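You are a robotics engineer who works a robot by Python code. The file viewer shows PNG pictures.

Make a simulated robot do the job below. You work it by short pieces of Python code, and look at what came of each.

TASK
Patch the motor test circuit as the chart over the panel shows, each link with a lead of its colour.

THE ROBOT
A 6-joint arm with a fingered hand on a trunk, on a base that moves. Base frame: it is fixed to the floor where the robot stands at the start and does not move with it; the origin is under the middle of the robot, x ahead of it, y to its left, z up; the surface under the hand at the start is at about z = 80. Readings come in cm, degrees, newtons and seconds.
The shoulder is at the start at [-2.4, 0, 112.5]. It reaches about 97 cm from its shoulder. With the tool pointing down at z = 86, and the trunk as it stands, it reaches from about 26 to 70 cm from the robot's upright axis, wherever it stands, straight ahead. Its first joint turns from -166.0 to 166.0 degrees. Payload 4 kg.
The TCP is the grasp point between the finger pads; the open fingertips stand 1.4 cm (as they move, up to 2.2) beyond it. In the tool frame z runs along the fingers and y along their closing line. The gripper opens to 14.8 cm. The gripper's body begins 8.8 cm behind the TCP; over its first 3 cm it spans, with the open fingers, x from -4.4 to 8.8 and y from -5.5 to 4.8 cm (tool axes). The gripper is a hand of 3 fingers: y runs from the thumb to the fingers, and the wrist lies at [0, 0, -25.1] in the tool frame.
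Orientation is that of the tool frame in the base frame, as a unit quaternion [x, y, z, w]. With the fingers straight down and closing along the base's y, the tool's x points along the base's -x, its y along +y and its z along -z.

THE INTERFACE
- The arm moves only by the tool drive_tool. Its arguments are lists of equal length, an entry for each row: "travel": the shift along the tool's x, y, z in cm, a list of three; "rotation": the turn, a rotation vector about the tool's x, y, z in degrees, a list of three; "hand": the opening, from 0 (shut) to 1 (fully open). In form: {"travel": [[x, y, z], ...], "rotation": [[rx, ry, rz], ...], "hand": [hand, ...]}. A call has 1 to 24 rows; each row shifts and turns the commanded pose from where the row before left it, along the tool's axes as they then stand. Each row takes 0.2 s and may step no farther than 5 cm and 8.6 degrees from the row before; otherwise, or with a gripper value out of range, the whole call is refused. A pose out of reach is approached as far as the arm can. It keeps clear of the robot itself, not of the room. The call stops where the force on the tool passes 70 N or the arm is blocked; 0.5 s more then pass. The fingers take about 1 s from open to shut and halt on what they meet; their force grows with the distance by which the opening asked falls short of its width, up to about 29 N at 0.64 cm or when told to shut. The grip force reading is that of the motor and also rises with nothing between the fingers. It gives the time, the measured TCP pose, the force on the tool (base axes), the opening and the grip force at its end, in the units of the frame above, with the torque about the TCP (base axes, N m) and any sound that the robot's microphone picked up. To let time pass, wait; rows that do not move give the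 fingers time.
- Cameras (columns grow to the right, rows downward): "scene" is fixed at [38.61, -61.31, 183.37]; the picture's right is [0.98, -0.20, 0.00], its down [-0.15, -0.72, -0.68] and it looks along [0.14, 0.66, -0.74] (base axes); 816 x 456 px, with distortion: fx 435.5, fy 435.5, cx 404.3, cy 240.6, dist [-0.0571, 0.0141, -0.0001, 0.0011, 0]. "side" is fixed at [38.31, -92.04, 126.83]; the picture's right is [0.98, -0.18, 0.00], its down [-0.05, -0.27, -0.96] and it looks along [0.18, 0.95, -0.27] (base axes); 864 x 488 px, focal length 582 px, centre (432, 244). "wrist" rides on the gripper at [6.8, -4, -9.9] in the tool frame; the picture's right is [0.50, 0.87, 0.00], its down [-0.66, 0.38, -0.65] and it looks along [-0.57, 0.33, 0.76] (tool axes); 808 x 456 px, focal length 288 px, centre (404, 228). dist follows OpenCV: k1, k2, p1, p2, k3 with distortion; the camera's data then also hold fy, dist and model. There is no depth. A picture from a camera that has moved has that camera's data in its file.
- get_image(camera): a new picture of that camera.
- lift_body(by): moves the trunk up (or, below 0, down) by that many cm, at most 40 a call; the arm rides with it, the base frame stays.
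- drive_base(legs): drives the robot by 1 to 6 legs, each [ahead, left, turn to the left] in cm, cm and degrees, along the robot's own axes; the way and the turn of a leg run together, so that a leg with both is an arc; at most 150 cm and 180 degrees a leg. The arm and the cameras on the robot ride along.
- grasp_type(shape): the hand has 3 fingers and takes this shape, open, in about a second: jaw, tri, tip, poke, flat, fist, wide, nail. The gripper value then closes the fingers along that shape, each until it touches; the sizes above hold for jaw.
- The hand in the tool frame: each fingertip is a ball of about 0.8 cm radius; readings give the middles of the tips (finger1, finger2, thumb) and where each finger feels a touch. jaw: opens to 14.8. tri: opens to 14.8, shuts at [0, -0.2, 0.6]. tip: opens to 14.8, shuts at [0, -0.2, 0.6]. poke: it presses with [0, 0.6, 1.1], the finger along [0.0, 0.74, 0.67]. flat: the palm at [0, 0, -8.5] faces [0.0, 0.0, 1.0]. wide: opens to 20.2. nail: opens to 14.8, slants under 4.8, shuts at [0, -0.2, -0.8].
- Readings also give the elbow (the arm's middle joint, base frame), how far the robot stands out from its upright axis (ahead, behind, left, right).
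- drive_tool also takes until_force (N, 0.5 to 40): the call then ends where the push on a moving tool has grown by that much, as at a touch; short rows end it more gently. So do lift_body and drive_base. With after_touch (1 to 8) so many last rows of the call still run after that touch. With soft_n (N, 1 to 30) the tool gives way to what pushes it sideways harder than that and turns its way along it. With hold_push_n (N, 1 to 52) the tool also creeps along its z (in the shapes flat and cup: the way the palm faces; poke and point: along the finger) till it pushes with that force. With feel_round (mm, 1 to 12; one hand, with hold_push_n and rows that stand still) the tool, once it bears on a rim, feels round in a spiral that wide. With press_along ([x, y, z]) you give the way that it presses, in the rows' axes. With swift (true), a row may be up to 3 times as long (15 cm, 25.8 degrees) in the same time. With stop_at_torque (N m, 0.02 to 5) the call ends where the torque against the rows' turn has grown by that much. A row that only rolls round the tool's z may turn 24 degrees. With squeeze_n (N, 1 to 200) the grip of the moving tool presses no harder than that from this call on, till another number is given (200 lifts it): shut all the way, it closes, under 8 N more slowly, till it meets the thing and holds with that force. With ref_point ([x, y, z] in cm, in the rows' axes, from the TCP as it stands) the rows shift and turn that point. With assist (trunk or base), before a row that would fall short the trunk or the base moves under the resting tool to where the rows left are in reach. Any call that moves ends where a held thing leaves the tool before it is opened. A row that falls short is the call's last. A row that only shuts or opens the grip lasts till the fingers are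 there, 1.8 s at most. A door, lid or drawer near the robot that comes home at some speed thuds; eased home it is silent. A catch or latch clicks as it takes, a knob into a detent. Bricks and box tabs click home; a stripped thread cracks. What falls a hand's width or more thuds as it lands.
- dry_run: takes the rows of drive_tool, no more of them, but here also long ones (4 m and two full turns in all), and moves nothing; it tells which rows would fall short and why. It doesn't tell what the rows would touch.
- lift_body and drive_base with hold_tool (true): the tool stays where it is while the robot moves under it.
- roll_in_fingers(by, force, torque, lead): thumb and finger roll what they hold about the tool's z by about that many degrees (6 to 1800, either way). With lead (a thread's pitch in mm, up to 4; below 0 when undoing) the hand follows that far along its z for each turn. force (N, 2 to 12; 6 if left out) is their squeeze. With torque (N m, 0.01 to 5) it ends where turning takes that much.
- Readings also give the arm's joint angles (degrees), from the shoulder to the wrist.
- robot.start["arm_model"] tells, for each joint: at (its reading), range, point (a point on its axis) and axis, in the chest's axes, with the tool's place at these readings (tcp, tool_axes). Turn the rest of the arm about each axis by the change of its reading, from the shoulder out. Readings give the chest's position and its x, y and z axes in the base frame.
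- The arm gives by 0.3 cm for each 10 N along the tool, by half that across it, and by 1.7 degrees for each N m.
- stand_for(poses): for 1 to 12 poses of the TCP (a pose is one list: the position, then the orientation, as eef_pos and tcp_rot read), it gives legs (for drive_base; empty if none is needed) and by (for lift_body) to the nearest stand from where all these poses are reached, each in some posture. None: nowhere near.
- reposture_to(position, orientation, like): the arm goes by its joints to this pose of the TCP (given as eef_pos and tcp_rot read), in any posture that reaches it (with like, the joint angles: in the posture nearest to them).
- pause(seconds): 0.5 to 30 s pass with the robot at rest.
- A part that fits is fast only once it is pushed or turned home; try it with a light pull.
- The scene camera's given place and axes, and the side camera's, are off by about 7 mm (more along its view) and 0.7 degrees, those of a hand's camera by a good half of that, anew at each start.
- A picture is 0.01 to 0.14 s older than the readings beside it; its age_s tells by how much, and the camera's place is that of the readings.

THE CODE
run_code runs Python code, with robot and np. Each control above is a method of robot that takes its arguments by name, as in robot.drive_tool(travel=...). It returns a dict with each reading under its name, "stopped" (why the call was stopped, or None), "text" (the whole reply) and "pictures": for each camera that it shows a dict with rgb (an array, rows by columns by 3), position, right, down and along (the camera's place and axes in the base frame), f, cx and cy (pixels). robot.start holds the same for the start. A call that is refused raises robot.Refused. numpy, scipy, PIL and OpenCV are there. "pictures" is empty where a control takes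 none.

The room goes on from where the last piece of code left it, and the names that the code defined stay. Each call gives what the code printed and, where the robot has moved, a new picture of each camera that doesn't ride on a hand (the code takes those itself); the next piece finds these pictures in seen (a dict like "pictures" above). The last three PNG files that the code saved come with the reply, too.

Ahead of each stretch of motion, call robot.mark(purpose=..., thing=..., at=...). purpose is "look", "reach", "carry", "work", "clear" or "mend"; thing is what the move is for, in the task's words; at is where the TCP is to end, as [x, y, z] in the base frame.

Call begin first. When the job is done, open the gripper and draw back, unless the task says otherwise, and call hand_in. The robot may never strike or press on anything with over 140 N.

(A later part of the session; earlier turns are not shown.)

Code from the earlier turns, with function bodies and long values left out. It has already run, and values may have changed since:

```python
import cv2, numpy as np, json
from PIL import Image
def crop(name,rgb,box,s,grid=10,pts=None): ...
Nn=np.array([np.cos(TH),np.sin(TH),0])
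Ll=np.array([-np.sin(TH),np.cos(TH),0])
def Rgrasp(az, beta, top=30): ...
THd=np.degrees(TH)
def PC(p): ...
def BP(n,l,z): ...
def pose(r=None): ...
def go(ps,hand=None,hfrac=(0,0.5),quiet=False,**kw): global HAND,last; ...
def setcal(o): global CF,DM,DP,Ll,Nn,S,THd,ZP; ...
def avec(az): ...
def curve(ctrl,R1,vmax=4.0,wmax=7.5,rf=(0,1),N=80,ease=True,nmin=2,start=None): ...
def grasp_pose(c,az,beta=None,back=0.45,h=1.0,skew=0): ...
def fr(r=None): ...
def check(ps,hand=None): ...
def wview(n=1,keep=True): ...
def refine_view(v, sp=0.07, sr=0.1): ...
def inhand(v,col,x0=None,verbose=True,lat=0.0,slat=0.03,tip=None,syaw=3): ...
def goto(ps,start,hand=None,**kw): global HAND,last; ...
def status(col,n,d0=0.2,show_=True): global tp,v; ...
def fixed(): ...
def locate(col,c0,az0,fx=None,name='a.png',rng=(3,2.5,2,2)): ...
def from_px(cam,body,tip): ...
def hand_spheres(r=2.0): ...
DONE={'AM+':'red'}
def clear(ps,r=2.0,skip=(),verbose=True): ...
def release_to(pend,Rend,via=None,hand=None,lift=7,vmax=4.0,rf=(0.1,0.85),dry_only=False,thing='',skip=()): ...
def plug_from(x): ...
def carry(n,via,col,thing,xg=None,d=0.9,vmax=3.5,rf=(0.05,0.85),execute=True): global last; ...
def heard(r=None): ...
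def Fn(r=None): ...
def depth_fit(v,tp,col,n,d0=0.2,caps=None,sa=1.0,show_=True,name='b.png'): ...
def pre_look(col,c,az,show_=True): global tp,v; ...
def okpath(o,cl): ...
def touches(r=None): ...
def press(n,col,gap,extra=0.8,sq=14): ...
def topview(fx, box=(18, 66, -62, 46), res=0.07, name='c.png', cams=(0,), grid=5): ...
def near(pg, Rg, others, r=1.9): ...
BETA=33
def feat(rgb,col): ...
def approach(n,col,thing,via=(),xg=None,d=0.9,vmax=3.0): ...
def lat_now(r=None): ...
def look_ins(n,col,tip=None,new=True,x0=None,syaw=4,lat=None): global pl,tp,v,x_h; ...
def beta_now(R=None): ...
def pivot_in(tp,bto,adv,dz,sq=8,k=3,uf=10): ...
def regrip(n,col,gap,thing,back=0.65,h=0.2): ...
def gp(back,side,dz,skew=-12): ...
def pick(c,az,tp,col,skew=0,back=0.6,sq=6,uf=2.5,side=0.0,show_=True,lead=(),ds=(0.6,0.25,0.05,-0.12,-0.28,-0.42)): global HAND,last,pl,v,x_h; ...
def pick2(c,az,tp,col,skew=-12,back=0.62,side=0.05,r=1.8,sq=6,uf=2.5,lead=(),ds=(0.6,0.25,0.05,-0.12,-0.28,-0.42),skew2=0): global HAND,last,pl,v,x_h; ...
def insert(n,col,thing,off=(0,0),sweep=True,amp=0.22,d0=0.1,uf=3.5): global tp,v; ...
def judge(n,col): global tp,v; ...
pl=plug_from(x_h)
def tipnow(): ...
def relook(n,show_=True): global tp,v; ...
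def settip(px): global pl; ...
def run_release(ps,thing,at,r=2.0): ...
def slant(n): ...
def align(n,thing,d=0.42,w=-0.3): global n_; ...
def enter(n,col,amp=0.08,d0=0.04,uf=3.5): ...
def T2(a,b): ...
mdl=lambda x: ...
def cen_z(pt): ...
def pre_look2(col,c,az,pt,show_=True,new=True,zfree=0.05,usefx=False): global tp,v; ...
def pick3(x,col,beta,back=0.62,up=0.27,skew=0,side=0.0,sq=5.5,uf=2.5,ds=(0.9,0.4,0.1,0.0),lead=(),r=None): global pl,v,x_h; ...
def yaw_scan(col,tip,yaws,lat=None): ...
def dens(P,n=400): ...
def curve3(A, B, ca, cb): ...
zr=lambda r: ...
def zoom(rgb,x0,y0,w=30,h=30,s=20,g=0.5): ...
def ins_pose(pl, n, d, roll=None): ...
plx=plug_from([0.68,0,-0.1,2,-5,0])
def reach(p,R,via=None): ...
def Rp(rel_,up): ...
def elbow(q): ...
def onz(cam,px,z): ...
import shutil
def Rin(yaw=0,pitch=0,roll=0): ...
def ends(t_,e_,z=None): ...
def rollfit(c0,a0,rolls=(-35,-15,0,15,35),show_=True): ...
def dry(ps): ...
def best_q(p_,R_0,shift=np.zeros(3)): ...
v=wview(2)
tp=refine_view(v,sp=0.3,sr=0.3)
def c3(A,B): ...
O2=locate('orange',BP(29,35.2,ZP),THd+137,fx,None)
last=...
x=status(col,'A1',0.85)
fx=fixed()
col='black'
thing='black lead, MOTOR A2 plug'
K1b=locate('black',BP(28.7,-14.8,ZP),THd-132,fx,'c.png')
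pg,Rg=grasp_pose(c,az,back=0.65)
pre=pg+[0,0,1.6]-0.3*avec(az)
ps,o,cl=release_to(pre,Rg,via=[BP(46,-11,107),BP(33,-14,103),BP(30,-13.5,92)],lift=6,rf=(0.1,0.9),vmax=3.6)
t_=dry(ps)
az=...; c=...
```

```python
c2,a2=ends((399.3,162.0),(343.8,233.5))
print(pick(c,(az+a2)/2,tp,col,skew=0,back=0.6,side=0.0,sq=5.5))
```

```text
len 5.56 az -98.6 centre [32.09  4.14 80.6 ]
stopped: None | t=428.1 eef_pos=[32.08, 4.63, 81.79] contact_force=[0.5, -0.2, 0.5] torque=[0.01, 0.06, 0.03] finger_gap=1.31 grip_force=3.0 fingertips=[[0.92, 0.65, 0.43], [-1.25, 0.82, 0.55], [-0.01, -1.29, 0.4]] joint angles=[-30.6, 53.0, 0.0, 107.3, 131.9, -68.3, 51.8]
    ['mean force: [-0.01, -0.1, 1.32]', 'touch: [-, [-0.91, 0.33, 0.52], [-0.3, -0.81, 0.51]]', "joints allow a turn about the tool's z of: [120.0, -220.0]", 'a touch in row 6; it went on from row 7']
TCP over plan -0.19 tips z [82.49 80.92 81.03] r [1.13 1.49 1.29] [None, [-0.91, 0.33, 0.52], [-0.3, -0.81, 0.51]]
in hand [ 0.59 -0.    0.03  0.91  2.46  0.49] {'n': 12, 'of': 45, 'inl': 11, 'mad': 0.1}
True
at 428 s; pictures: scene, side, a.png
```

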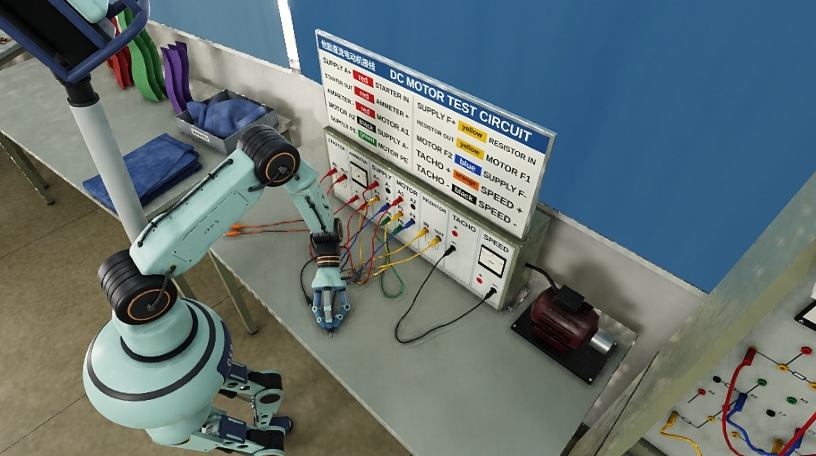

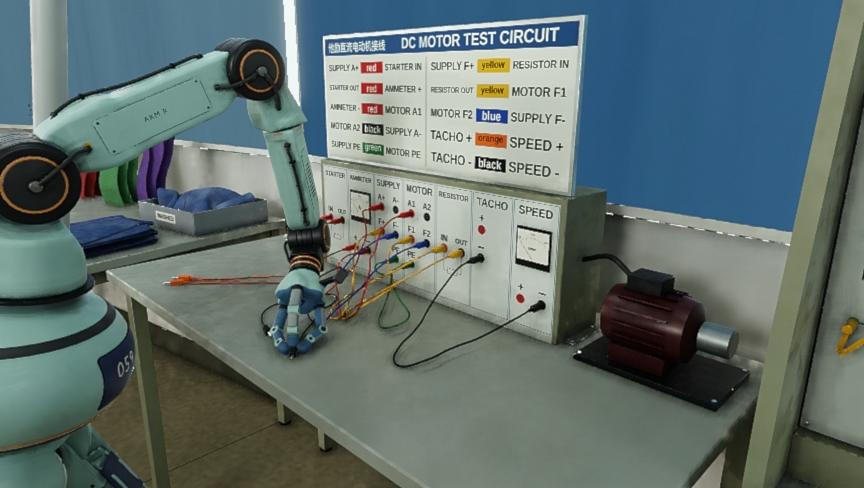

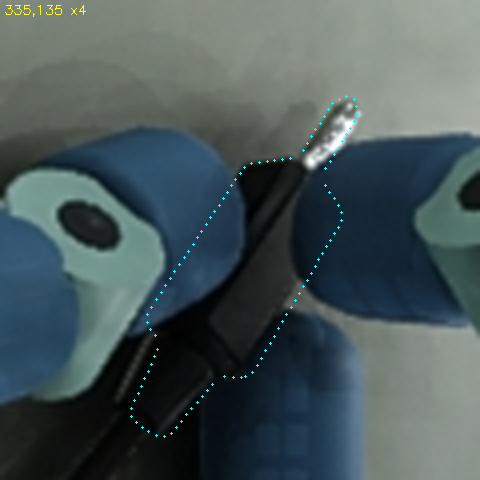

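```python
p,R=pose(); pe=BP(22.5,-27,94); Re=Rgrasp(THd-112,BETA)
ps=[(p+[0,0,0.15],R),(p+[0,0,0.9],R)]
ps+=curve([p+[0,0,4]+2*avec(az),BP(21.5,-24,88),pe],Re,vmax=2.6,rf=(0.4,1),start=ps[-1])
print(np.array([np.r_[PC(q),np.linalg.norm(q-BP(38.7,-5.7,80.5))] for q,_ in ps]).round(1)); o=check(ps); t_=dry(ps); print(t_)
if o[:,6].max()<0.1 and o[:,7].min()>2 and 'short' not in t_:
    robot.mark(purpose='carry',thing=thing,at=ins_pose(plx,'A2',1)[0].tolist()); go(ps); print(fr())
    fx=fixed(); topview(fx,box=(18,60,-35,25),res=0.05,cams=(0,)); w=wview(1,keep=False); Image.fromarray(w['rgb']).save('a.png')
```

```text
[[ 29.  -14.4  81.9  13.1]
 [ 29.  -14.4  82.7  13.2]
 [ 28.5 -15.   83.6  14.2]
 [ 27.3 -16.6  84.9  16.4]
 [ 26.1 -18.2  86.1  18.6]
 [ 25.  -20.   87.2  20.9]
 [ 24.  -21.7  88.3  23.1]
 [ 23.1 -23.4  89.7  25.3]
 [ 22.6 -25.1  91.2  27.4]
 [ 22.4 -26.5  93.1  29.3]
 [ 22.5 -27.   94.   30. ]]
rows 11 end [-16.  28. 135.  99. -60.  48.] max err 0.01 min margin 12.0 min|j6| 60.0 max step 6.0
every row is in reach
stopped: None | t=430.7 eef_pos=[33.91, -9.44, 94.09] contact_force=[-0.8, -0.4, -0.6] torque=[-0.01, 0.0, -0.04] finger_gap=1.2 grip_force=2.9 fingertips=[[0.94, 0.56, 0.45], [-1.24, 0.8, 0.5], [0.0, -1.33, 0.61]] joint angles=[-16.3, 27.8, 0.0, 134.4, 99.6, -60.5, 47.9]
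    ['touch: [-, [-0.88, 0.34, 0.61], [-0.32, -0.78, 0.58]]', "joints allow a turn about the tool's z of: [120.0, -220.0]"]
(array([1.09, 1.48, 1.33]), array([0.45, 0.5 , 0.61]))
at 432 s; pictures: scene, side, c.png, a.png
```

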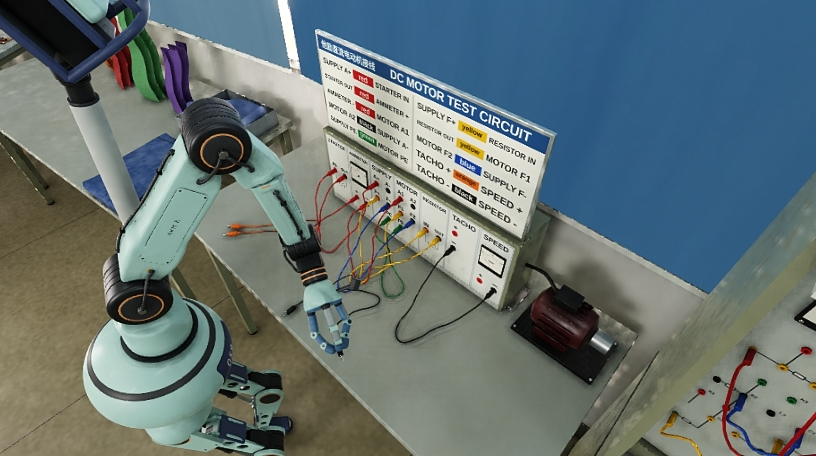

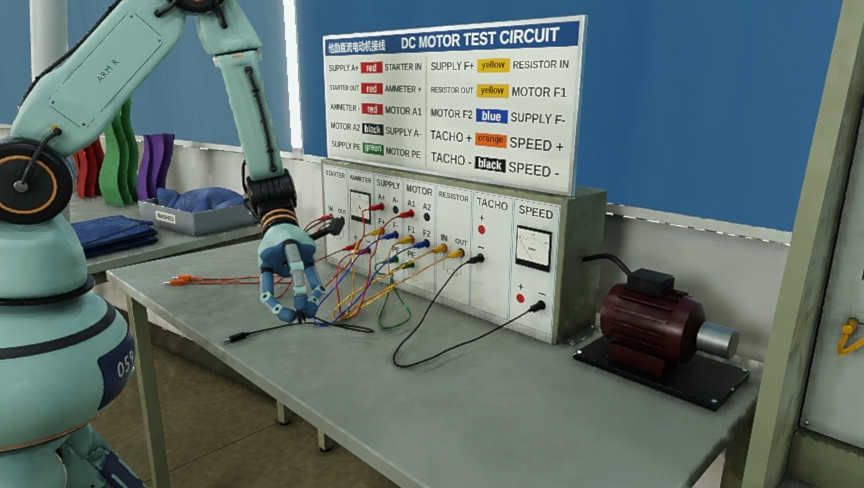

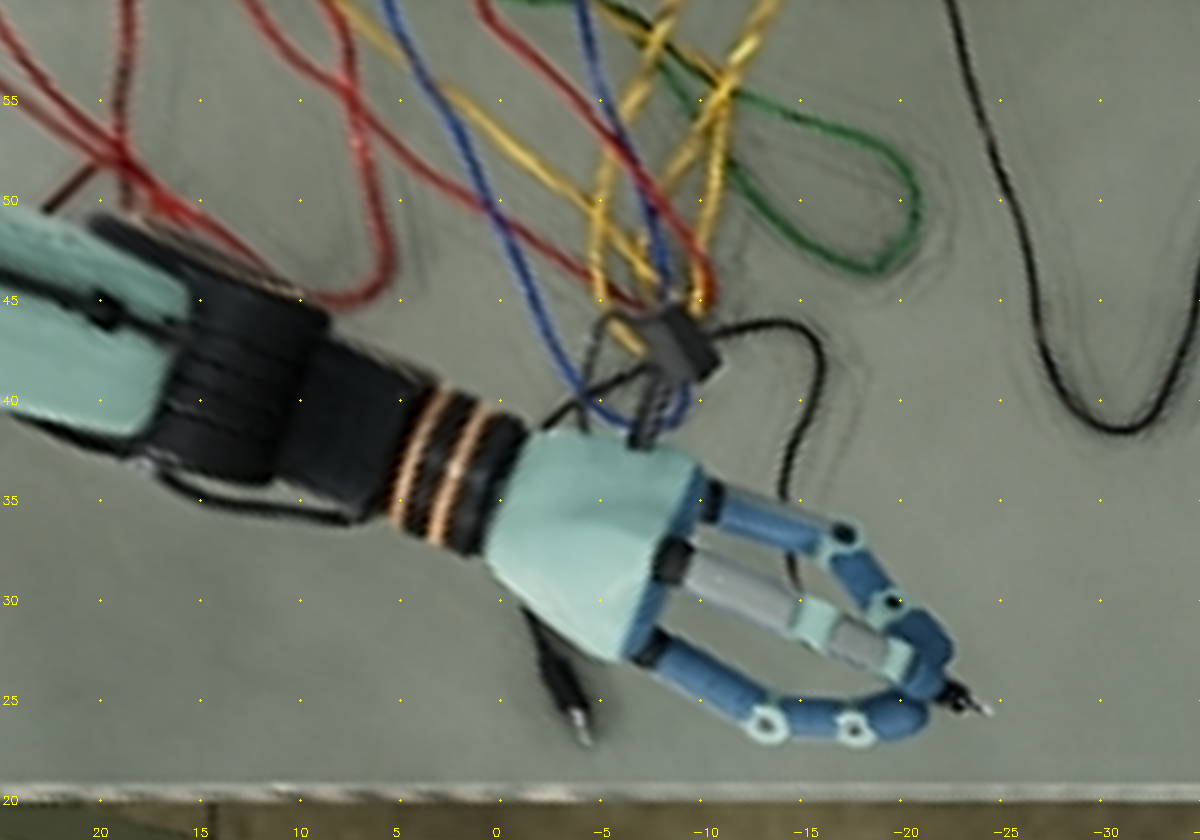

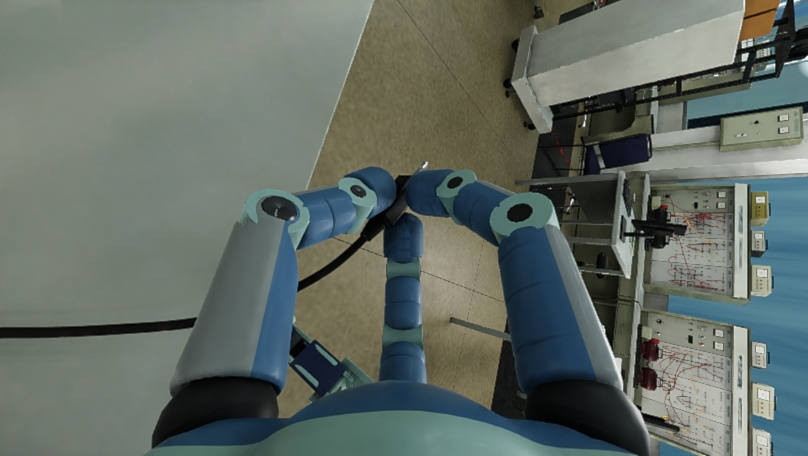

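```python
ROLL=0
p,R=pose(); pi_,Ri=ins_pose(plug_from([0.65,0,-0.05,0,-8,0]),'A2',1.1)
ps=curve([BP(25,-31,101),BP(38,-24,110),BP(49,-13,104),pi_-5*Nn+[0,0,1],pi_],Ri,vmax=3.3,wmax=8.0,rf=(0.1,0.88))
print(np.array([np.r_[PC(q),np.linalg.norm(q-BP(44,-14,80.5))] for q,_ in ps]).round(1)); o=check(ps); cl=clear(ps,r=1.4); t_=dry(ps); print(t_)
if o[:,6].max()<0.1 and o[:,7].min()>2 and cl['plugs']>0.4 and cl['panel']>1.5 and 'short' not in t_:
    go(ps); print(fr())
    x_h=np.array([0.65,0,-0.05,0,-8,0]); look_ins('A2',col); Image.fromarray(v['rgb']).save('a.png')
```

```text
[[ 23.3 -27.6  95.5  29. ]
 [ 25.  -28.   98.   29.3]
 [ 26.9 -27.7  99.7  29.1]
 [ 29.  -26.9 101.2  28.6]
 [ 31.3 -25.9 102.4  28. ]
 [ 33.8 -24.6 103.4  27.2]
 [ 36.4 -23.1 104.   26.4]
 [ 38.9 -21.5 104.4  25.5]
 [ 41.5 -19.9 104.4  24.8]
 [ 43.9 -18.3 104.3  24.2]
 [ 46.3 -16.8 103.9  23.7]
 [ 48.5 -15.5 103.4  23.4]
 [ 50.6 -14.3 102.7  23.2]
 [ 52.5 -13.3 102.1  23.2]
 [ 54.3 -12.6 101.4  23.3]
 [ 55.9 -12.  100.8  23.6]
 [ 58.4 -11.6  99.9  24.3]
 [ 59.8 -11.6  99.6  24.9]]
rows 18 end [-16.  25. 113. -46. -18.  90.] max err 0.02 min margin 11.0 min|j6| 18.0 max step 26.0
clearance {'panel': 2.5, 'table': 13.8, 'plugs': 1.8} {'panel': (17, np.int64(0)), 'table': (0, np.int64(20)), 'plugs': (17, ('A1', 22))}
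every row is in reach
stopped: None | t=435.6 eef_pos=[55.73, 24.6, 99.67] contact_force=[-0.4, -0.2, -0.9] torque=[0.0, 0.01, 0.02] finger_gap=1.06 grip_force=3.2 fingertips=[[0.78, 0.37, 0.34], [-1.23, 0.83, 0.61], [0.0, -1.33, 0.61]] joint angles=[-16.0, 24.7, 0.0, 113.5, -45.8, -17.8, 90.1]
    ['touch: [-, [-0.95, 0.2, 0.57], [-0.25, -0.75, 0.61]]', "joints allow a turn about the tool's z of: [80.0, -260.0]"]
(array([0.86, 1.48, 1.33]), array([0.34, 0.61, 0.61]))
['A1', 'A2', 'F2', 'T-']
view shift [-0.01  0.01 -0.07  0.02  0.02  0.03] res px 0.15
lat -0.06 in hand [ 0.77 -0.08 -0.15 -1.41 -7.17  0.02] axis height at pinch -0.24 {'n': 29, 'of': 33, 'inl': 29, 'mad': 0.07}
tip - socket (n,l,z) [-1.01  0.03 -0.17] axis [ 1.   -0.02 -0.01] tip px [430.66 160.44]
at 436 s; pictures: scene, side, b.png, a.png
```

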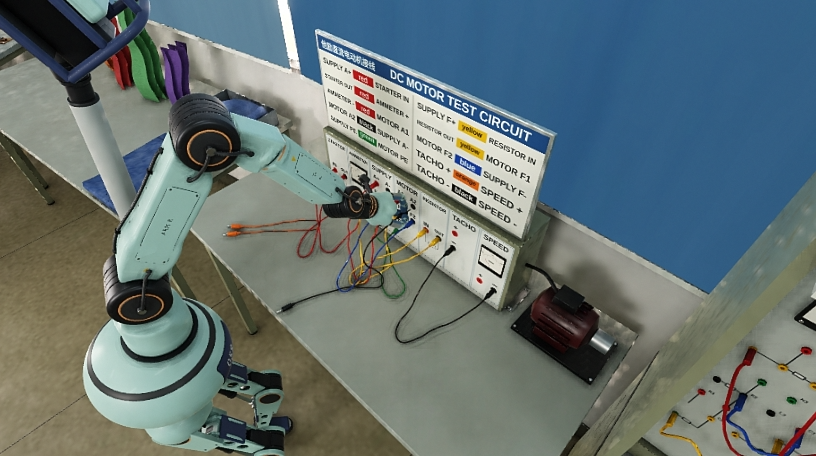

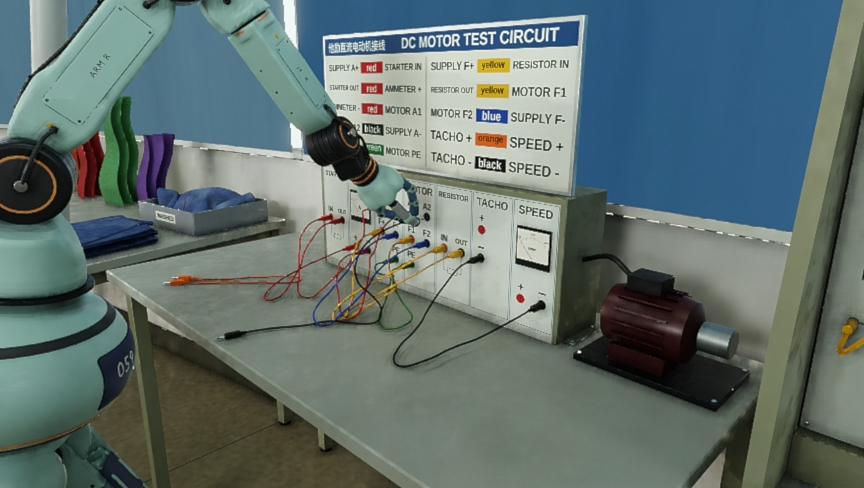

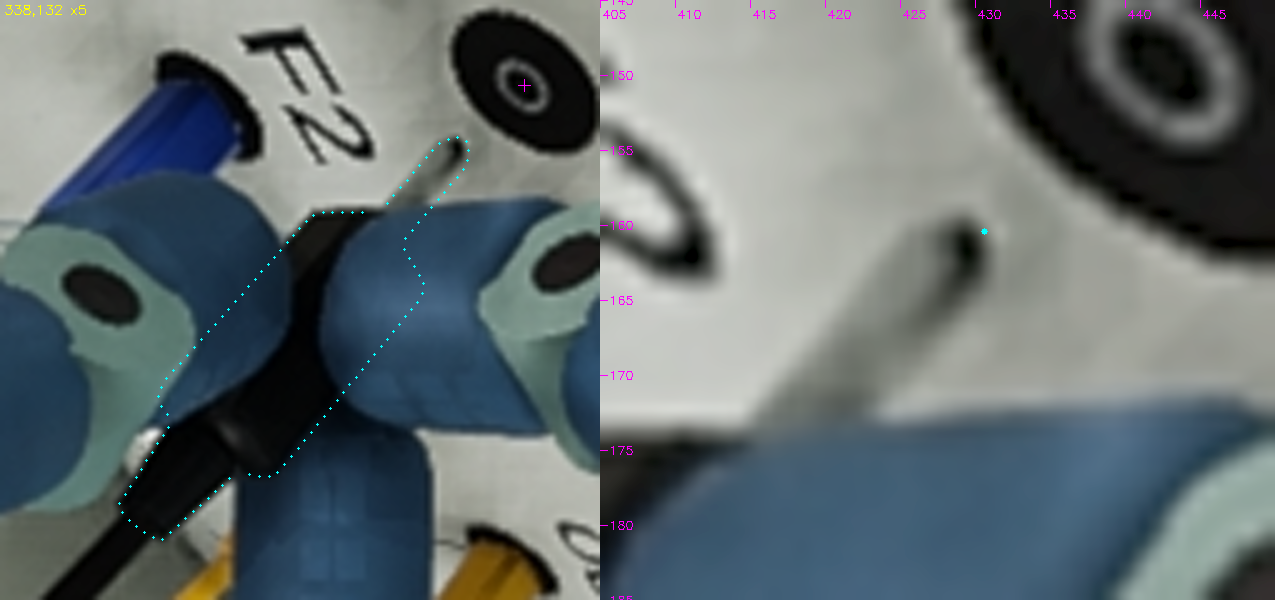

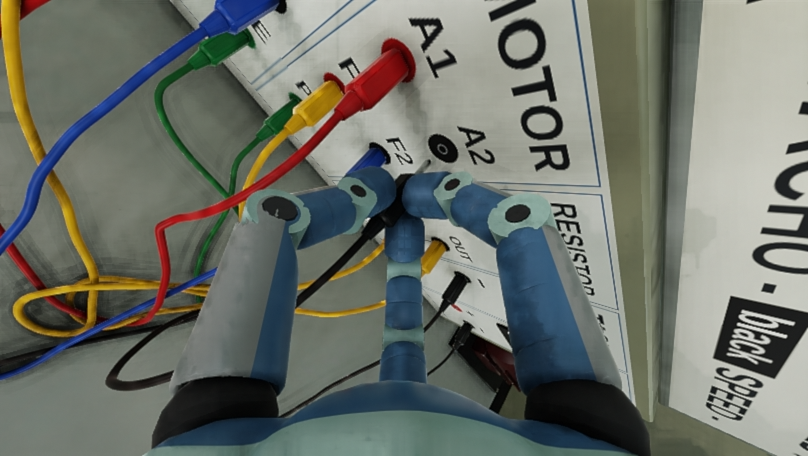

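```python
look_ins('A2',col,tip=(430.1,159.7),new=False,x0=x_h)
shutil.copy('b.png','a.png')
o=check([ins_pose(pl,'A2',d) for d in (0.5,0,-0.6,-1.6)]); clear([ins_pose(pl,'A2',-0.6)],r=1.4)
if np.abs(o[:,4]).min()>8: align('A2',thing)
```

```text
lat -0.06 in hand [ 0.77 -0.08 -0.18 -0.74 -7.5  -1.75] axis height at pinch -0.28 {'n': 29, 'of': 33, 'inl': 29, 'mad': 0.11}
tip - socket (n,l,z) [-1.    0.07 -0.18] axis [ 1.   -0.01 -0.01] tip px [430.2 159.9]
rows 4 end [-17.  27. 108. -51. -17.  95.] max err 0.02 min margin 34.0 min|j6| 17.0 max step 2.0
clearance {'panel': 1.0, 'table': 17.9, 'plugs': 1.2} {'panel': (0, np.int64(0)), 'table': (0, np.int64(10)), 'plugs': (0, ('A1', 23))}
stopped: None | t=436.4 eef_pos=[56.15, 24.9, 100.04] contact_force=[0.1, 0.1, -1.4] torque=[-0.02, 0.01, -0.01] finger_gap=1.07 grip_force=2.8 fingertips=[[0.78, 0.36, 0.3], [-1.23, 0.83, 0.61], [0.0, -1.33, 0.61]] joint angles=[-16.0, 24.9, 0.0, 112.3, -49.2, -17.8, 93.5]
    ['touch: [-, [-0.89, 0.24, 0.68], [-0.31, -0.75, 0.63]]', "joints allow a turn about the tool's z of: [80.0, -260.0]"]
view shift [-0.02 -0.02 -0.02 -0.    0.   -0.  ] res px 0.03
tip by the old estimate [-0.38  0.14  0.32] px [430.2 159.9] hole px [430.61 158.13] target seen True
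at 436 s; pictures: scene, side, a.png, b.png
```

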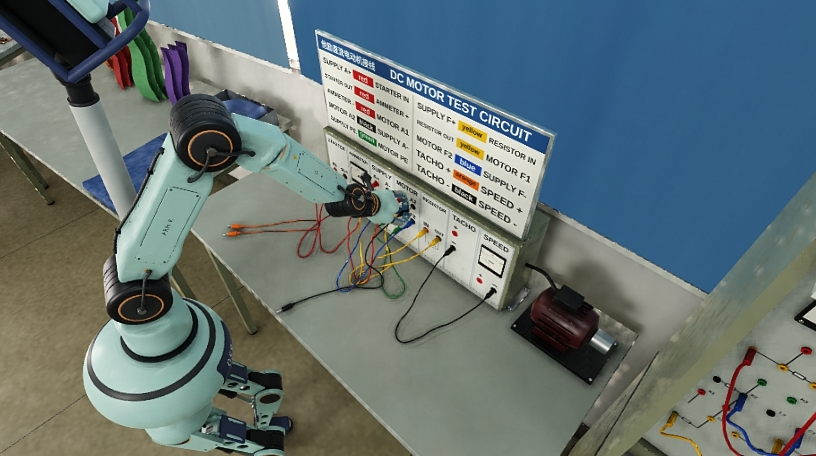

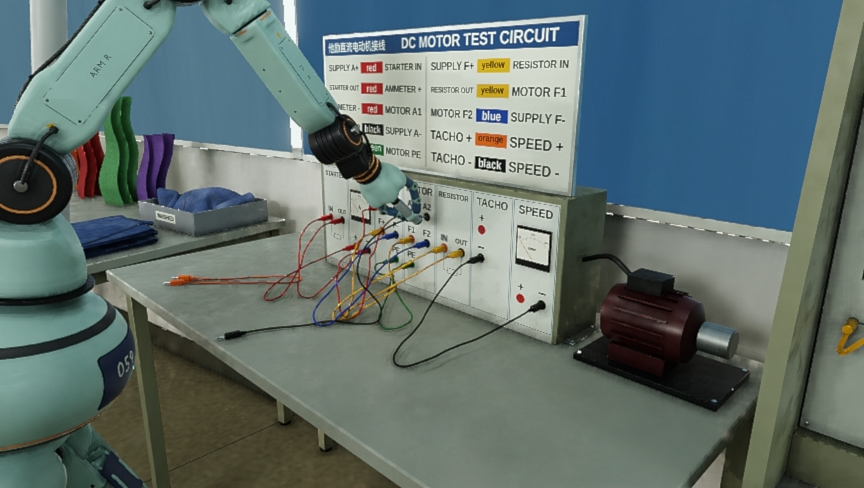

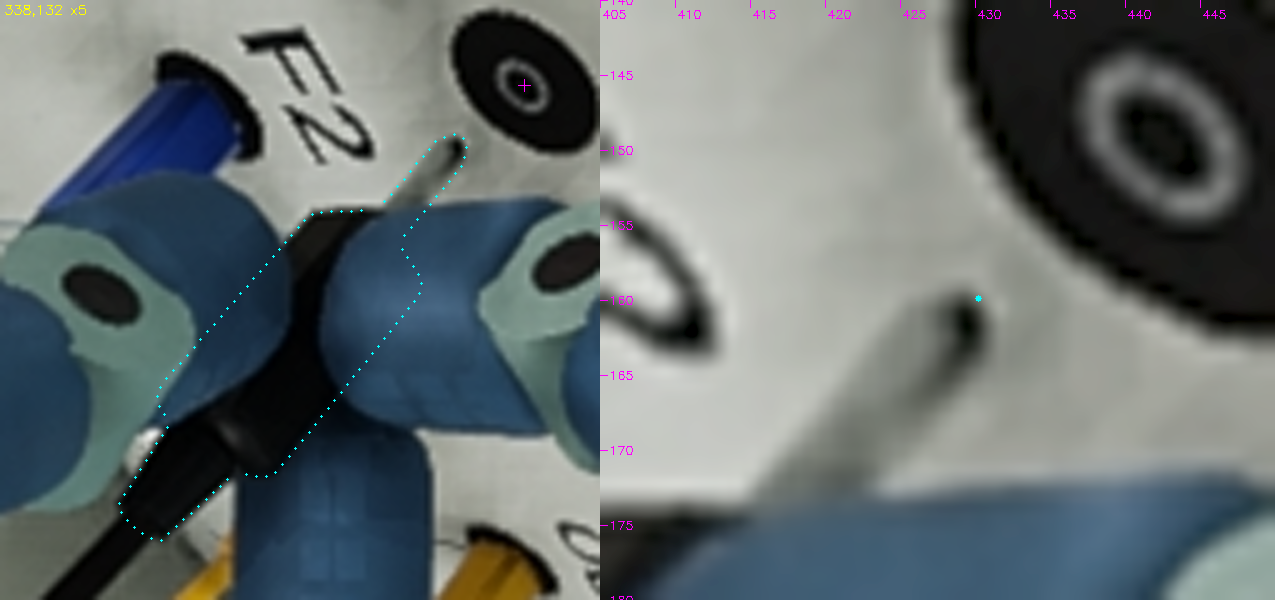

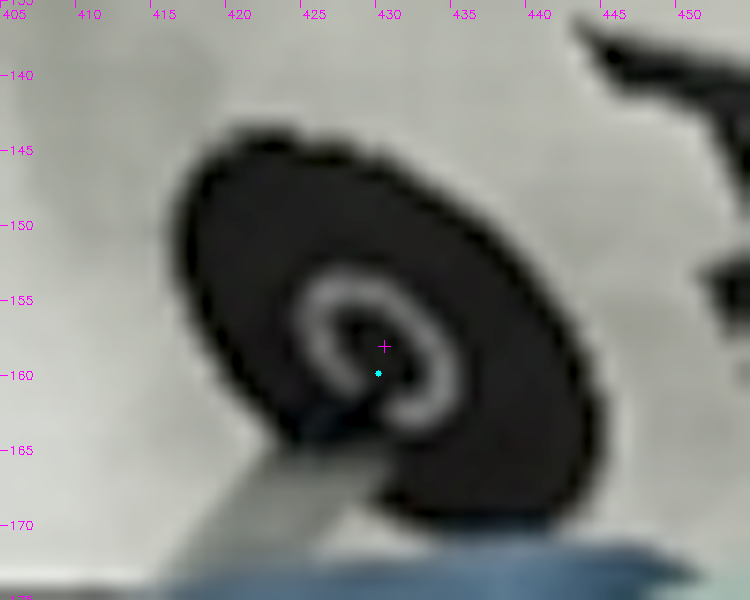

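```python
settip((430.7,160.7))
ok,x=enter('A2',col,amp=0.06,d0=0.03)
```

```text
tip shift [-0.01 -0.04  0.02]
stopped: None | t=438.1 eef_pos=[56.9, 25.28, 99.7] contact_force=[-3.0, -0.5, 0.5] torque=[-0.02, 0.03, 0.0] finger_gap=1.1 grip_force=3.0 fingertips=[[0.78, 0.36, 0.3], [-1.16, 0.71, 0.56], [0.0, -1.33, 0.61]] joint angles=[-16.1, 26.3, 0.0, 110.5, -50.0, -17.4, 94.4]
    ['touch: [-, [-0.91, 0.2, 0.55], [-0.28, -0.8, 0.66]]', "joints allow a turn about the tool's z of: [80.0, -270.0]"]
view shift [-0.01 -0.01 -0.01 -0.    0.   -0.  ] res px 0.0
tip by the old estimate [ 0.41 -0.01  0.02]
gap, yaw, pitch, roll, dl, dz [ 1.24 -0.05 -0.62 -1.61  0.02  0.  ] {'n': 26, 'of': 29, 'inl': 26, 'mad': 0.1}
by the hole: centre [ 0.77 -0.09 -0.21] axis at pinch (left,up) [-0.08 -0.32] yaw,pitch [-0.7 -8.2] lat reading -0.01
entered [-2.75  1.29  0.5 ]
at 438 s; pictures: scene, side, b.png
```

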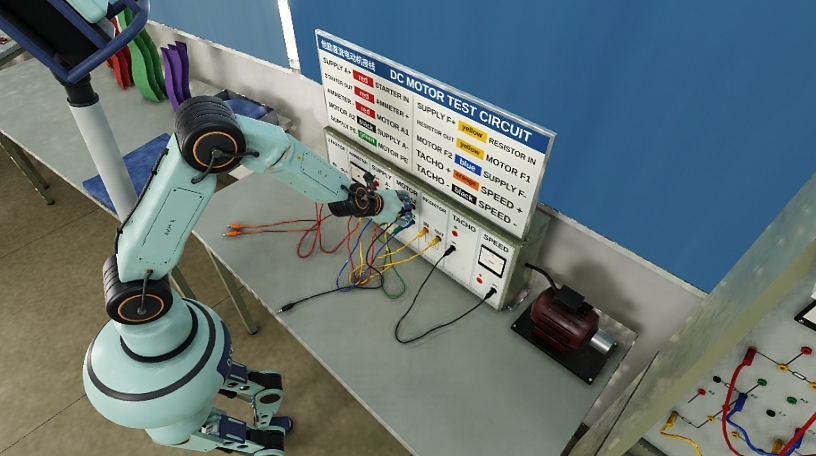

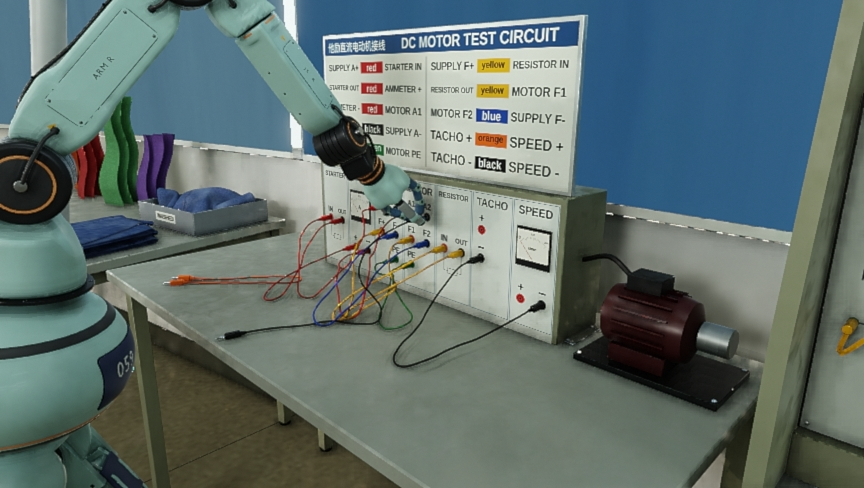

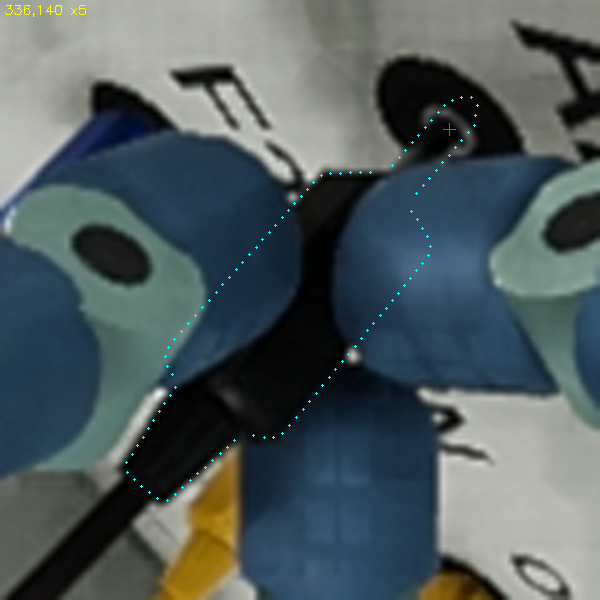

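```python
pivot_in(tp,38,0.45,-0.06,sq=8); x=status(col,'A2',0.85); print(Fn(),last['touch'])
```

```text
stopped: None | t=439.0 eef_pos=[57.34, 25.48, 99.46] contact_force=[-2.2, -1.2, -0.3] torque=[0.01, 0.02, 0.0] finger_gap=1.03 grip_force=8.0 fingertips=[[0.42, 0.17, 0.06], [-1.13, 0.75, 0.67], [0.0, -1.24, 0.57]] joint angles=[-16.0, 27.0, 0.0, 111.3, -42.8, -20.8, 87.1]
    ['touch: [[-0.03, 0.15, 0.92], [-0.89, 0.32, 0.57], [-0.37, -0.72, 0.66]]', "joints allow a turn about the tool's z of: [80.0, -260.0]"]
beta 38.0
TCP-socket [-2.92  0.1   1.12] F(n,l,z) [-2.49  0.26 -0.3 ] r [0.45 1.36 1.24]
gap, yaw, pitch, roll, dl, dz [ 0.81  0.12 -0.53  7.61  0.03  0.  ] {'n': 28, 'of': 35, 'inl': 27, 'mad': 0.2}
[-2.49  0.26 -0.3 ] [[-0.03, 0.15, 0.92], [-0.89, 0.32, 0.57], [-0.37, -0.72, 0.66]]
at 439 s; pictures: scene, side, b.png
```

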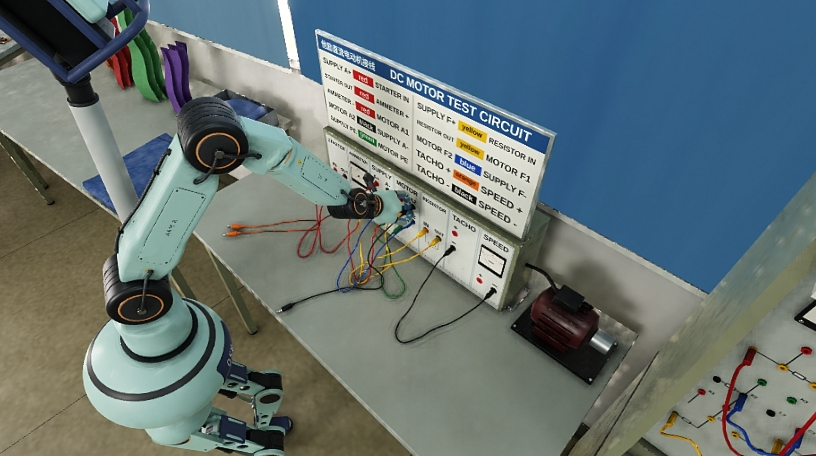

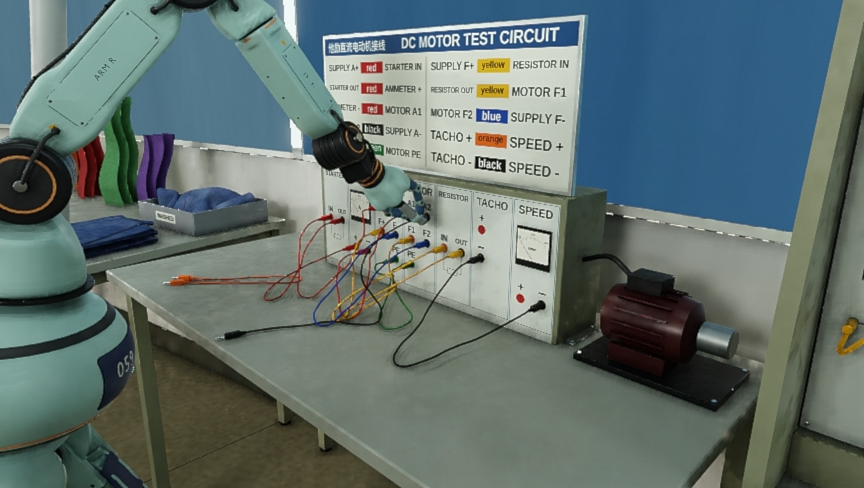

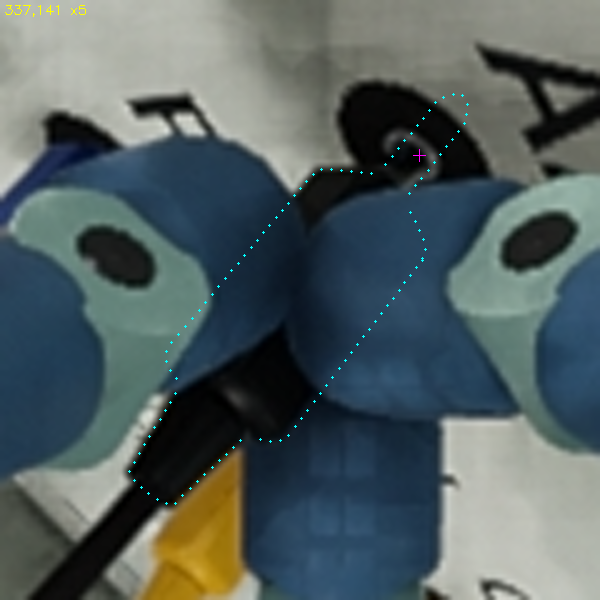

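```python
press('A2',col,x[0]); print(DONE)
fx=fixed(); topview(fx,box=(18,60,-30,25),res=0.05,cams=(0,))
K1a=locate('black',BP(24.5,0,ZP),THd+180,fx,'a.png')
for sh in (-15,-8,0,8,15,22):
    pg,Rg=grasp_pose(*K1a,back=0.65); print(sh,best_q(pg,Rg,shift=sh*Ll))
```

```text
stopped: None | t=440.4 eef_pos=[58.14, 25.92, 99.75] contact_force=[-13.4, -8.3, 2.7] torque=[-0.06, 0.09, -0.05] finger_gap=1.13 grip_force=13.3 fingertips=[[0.22, 0.07, -0.02], [-1.22, 0.56, 0.45], [0.02, -1.19, 0.47]] joint angles=[-16.5, 28.0, 0.0, 108.9, -44.5, -19.4, 89.3]
    ['touch: [[0.02, -0.18, 0.75], [-0.83, 0.17, 0.5], [-0.19, -0.8, 0.5]]', "joints allow a turn about the tool's z of: [80.0, -260.0]", 'heard: snap']
push [-15.74   0.76   2.7 ] snap True
pull [2.16 0.35 1.77] [] None
TCP-socket [-2.16  0.12  1.28] F(n,l,z) [3.56 0.58 2.1 ] r [0.29 1.37 1.13]
gap, yaw, pitch, roll, dl, dz [ 0.1  -0.18  0.   -2.99  0.   -0.  ] {'n': 20, 'of': 27, 'inl': 19, 'mad': 0.01}
HOLDS
{'AM+': 'red', 'ST_OUT': 'red', 'ST_IN': 'red', 'A+': 'red', 'SP-': 'black', 'T-': 'black', 'R_OUT': 'yellow', 'MPE': 'green', 'SPE': 'green', 'F1': 'yellow', 'AM-': 'red', 'F+': 'yellow', 'R_IN': 'yellow', 'F-': 'blue', 'F2': 'blue', 'A1': 'red', 'A2': 'black'}
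plug at [20.55 12.83 80.6 ] panel [24.2  -1.09 80.6 ] az 201.7 rel 167.2 {'n': 50, 'of': 50, 'inl': 50, 'mad': 0.23}
-15 ([-40, 55, 102, -167, -72, 70], -3)
-8 ([-32, 54, 103, -174, -73, 67], -9)
0 ([-23, 54, 101, 179, -75, 63], -15)
8 ([-14, 55, 97, 173, -78, 59], -8)
15 ([-8, 57, 90, 167, -82, 55], -3)
22 ([-1, 60, 81, 163, -87, 50], 1)
at 442 s; pictures: scene, side, b.png, c.png, a.png
```

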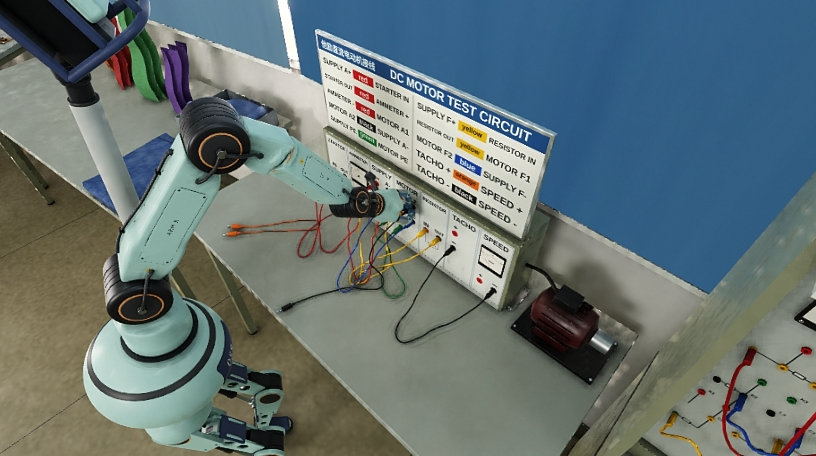

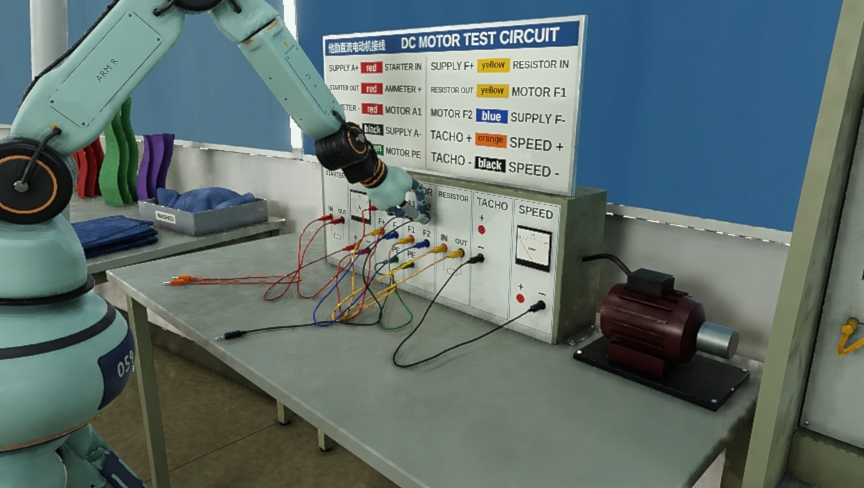

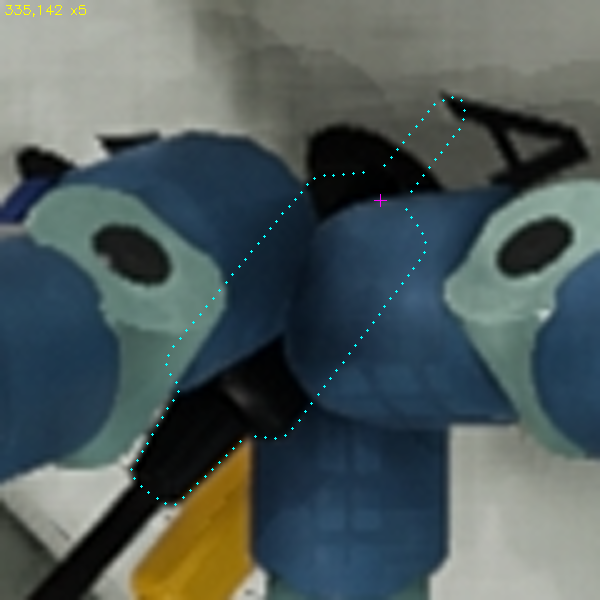

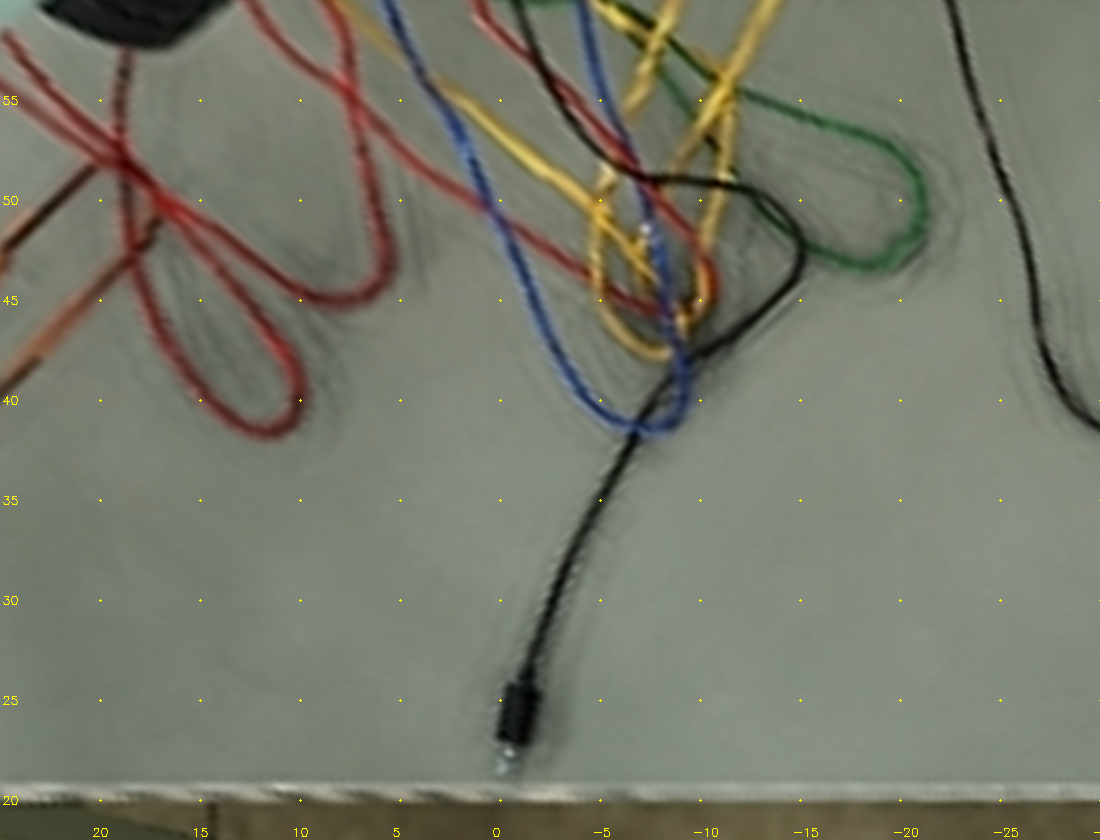

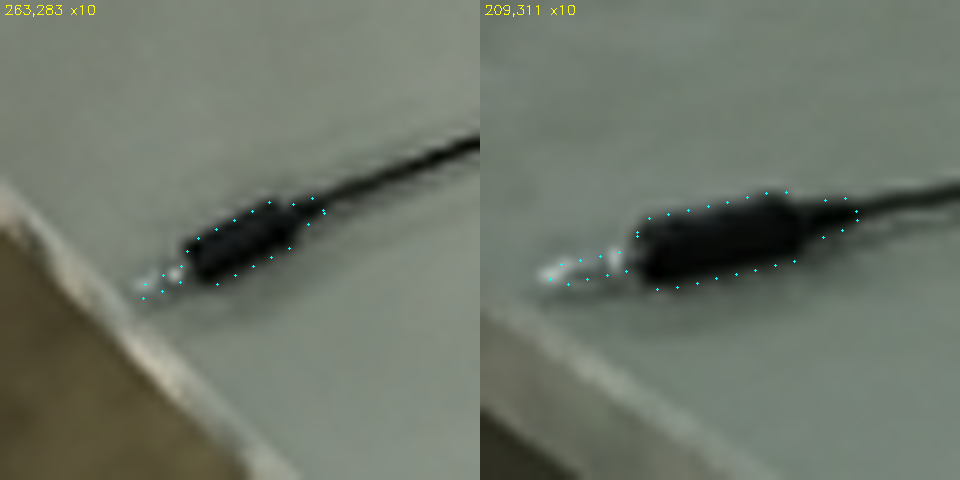

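```python
O1=(BP(31.5,37.7,ZP),THd+132)
for sh in (-20,-24,-28):
    print(sh,[(nm,best_q(*grasp_pose(*g,back=0.65,skew=sk),shift=sh*Ll)) for nm,g,sk in (('K1a',K1a,0),('K1a+4',K1a,4),('O2',O2,0),('O2-13',O2,-13))],[(n,best_q(*ins_pose(plx,n,0),shift=sh*Ll)) for n in ('A-','T+','SP+')])
thing='black lead, SUPPLY A- plug'
p,R=pose(); back=-R[:,2]; pe=BP(47,-8,106); Re=Rgrasp(THd+15,BETA+3)
ps=[(p,R),(p+0.8*back,R)]; ps+=curve([p+9*back,pe],Re,vmax=3.5,rf=(0.4,1),start=ps[-1]); o=check(ps); cl=clear(ps[3:]); t_=dry(ps); print(t_)
```

```text
-20 [('K1a', ([-46, 56, 100, -163, -72, 73], 1)), ('K1a+4', ([-47, 57, 99, -165, -74, 72], 0)), ('O2', ([-71, 70, 70, -126, -67, 102], 37)), ('O2-13', ([-70, 64, 83, -113, -56, 96], 50))] [('A-', ([-55, 29, 112, 52, -28, 20], 34)), ('T+', ([-23, 25, 116, -17, -20, 68], 30)), ('SP+', ([-11, 42, 108, -33, -31, 73], 38))]
-24 [('K1a', ([-50, 57, 98, -159, -73, 75], 4)), ('K1a+4', ([-51, 58, 97, -162, -74, 74], 2)), ('O2', ([-74, 74, 61, -126, -68, 108], 37)), ('O2-13', ([-74, 67, 77, -114, -56, 102], 50))] [('A-', ([-60, 31, 109, 61, -29, 15], 37)), ('T+', ([-28, 25, 117, -4, -21, 58], 29)), ('SP+', ([-15, 41, 111, -24, -32, 68], 35))]
-28 [('K1a', ([-54, 58, 95, -156, -74, 77], 7)), ('K1a+4', ([-56, 59, 93, -159, -75, 77], 5)), ('O2', ([-77, 79, 50, -127, -71, 114], 37)), ('O2-13', ([-76, 71, 68, -115, -57, 108], 47))] [('A-', ([-64, 34, 105, 68, -31, 10], 41)), ('T+', ([-33, 25, 118, 8, -21, 49], 28)), ('SP+', ([-20, 41, 113, -16, -33, 63], 33))]
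rows 8 end [ -6.   6. 134. -72. -35.  98.] max err 0.01 min margin 13.0 min|j6| 20.0 max step 10.0
clearance {'panel': 4.5, 'table': 21.0, 'plugs': 3.1} {'panel': (0, np.int64(0)), 'table': (0, np.int64(10)), 'plugs': (0, ('A2', 10))}
every row is in reach
at 442 s; pictures: scene, side
```

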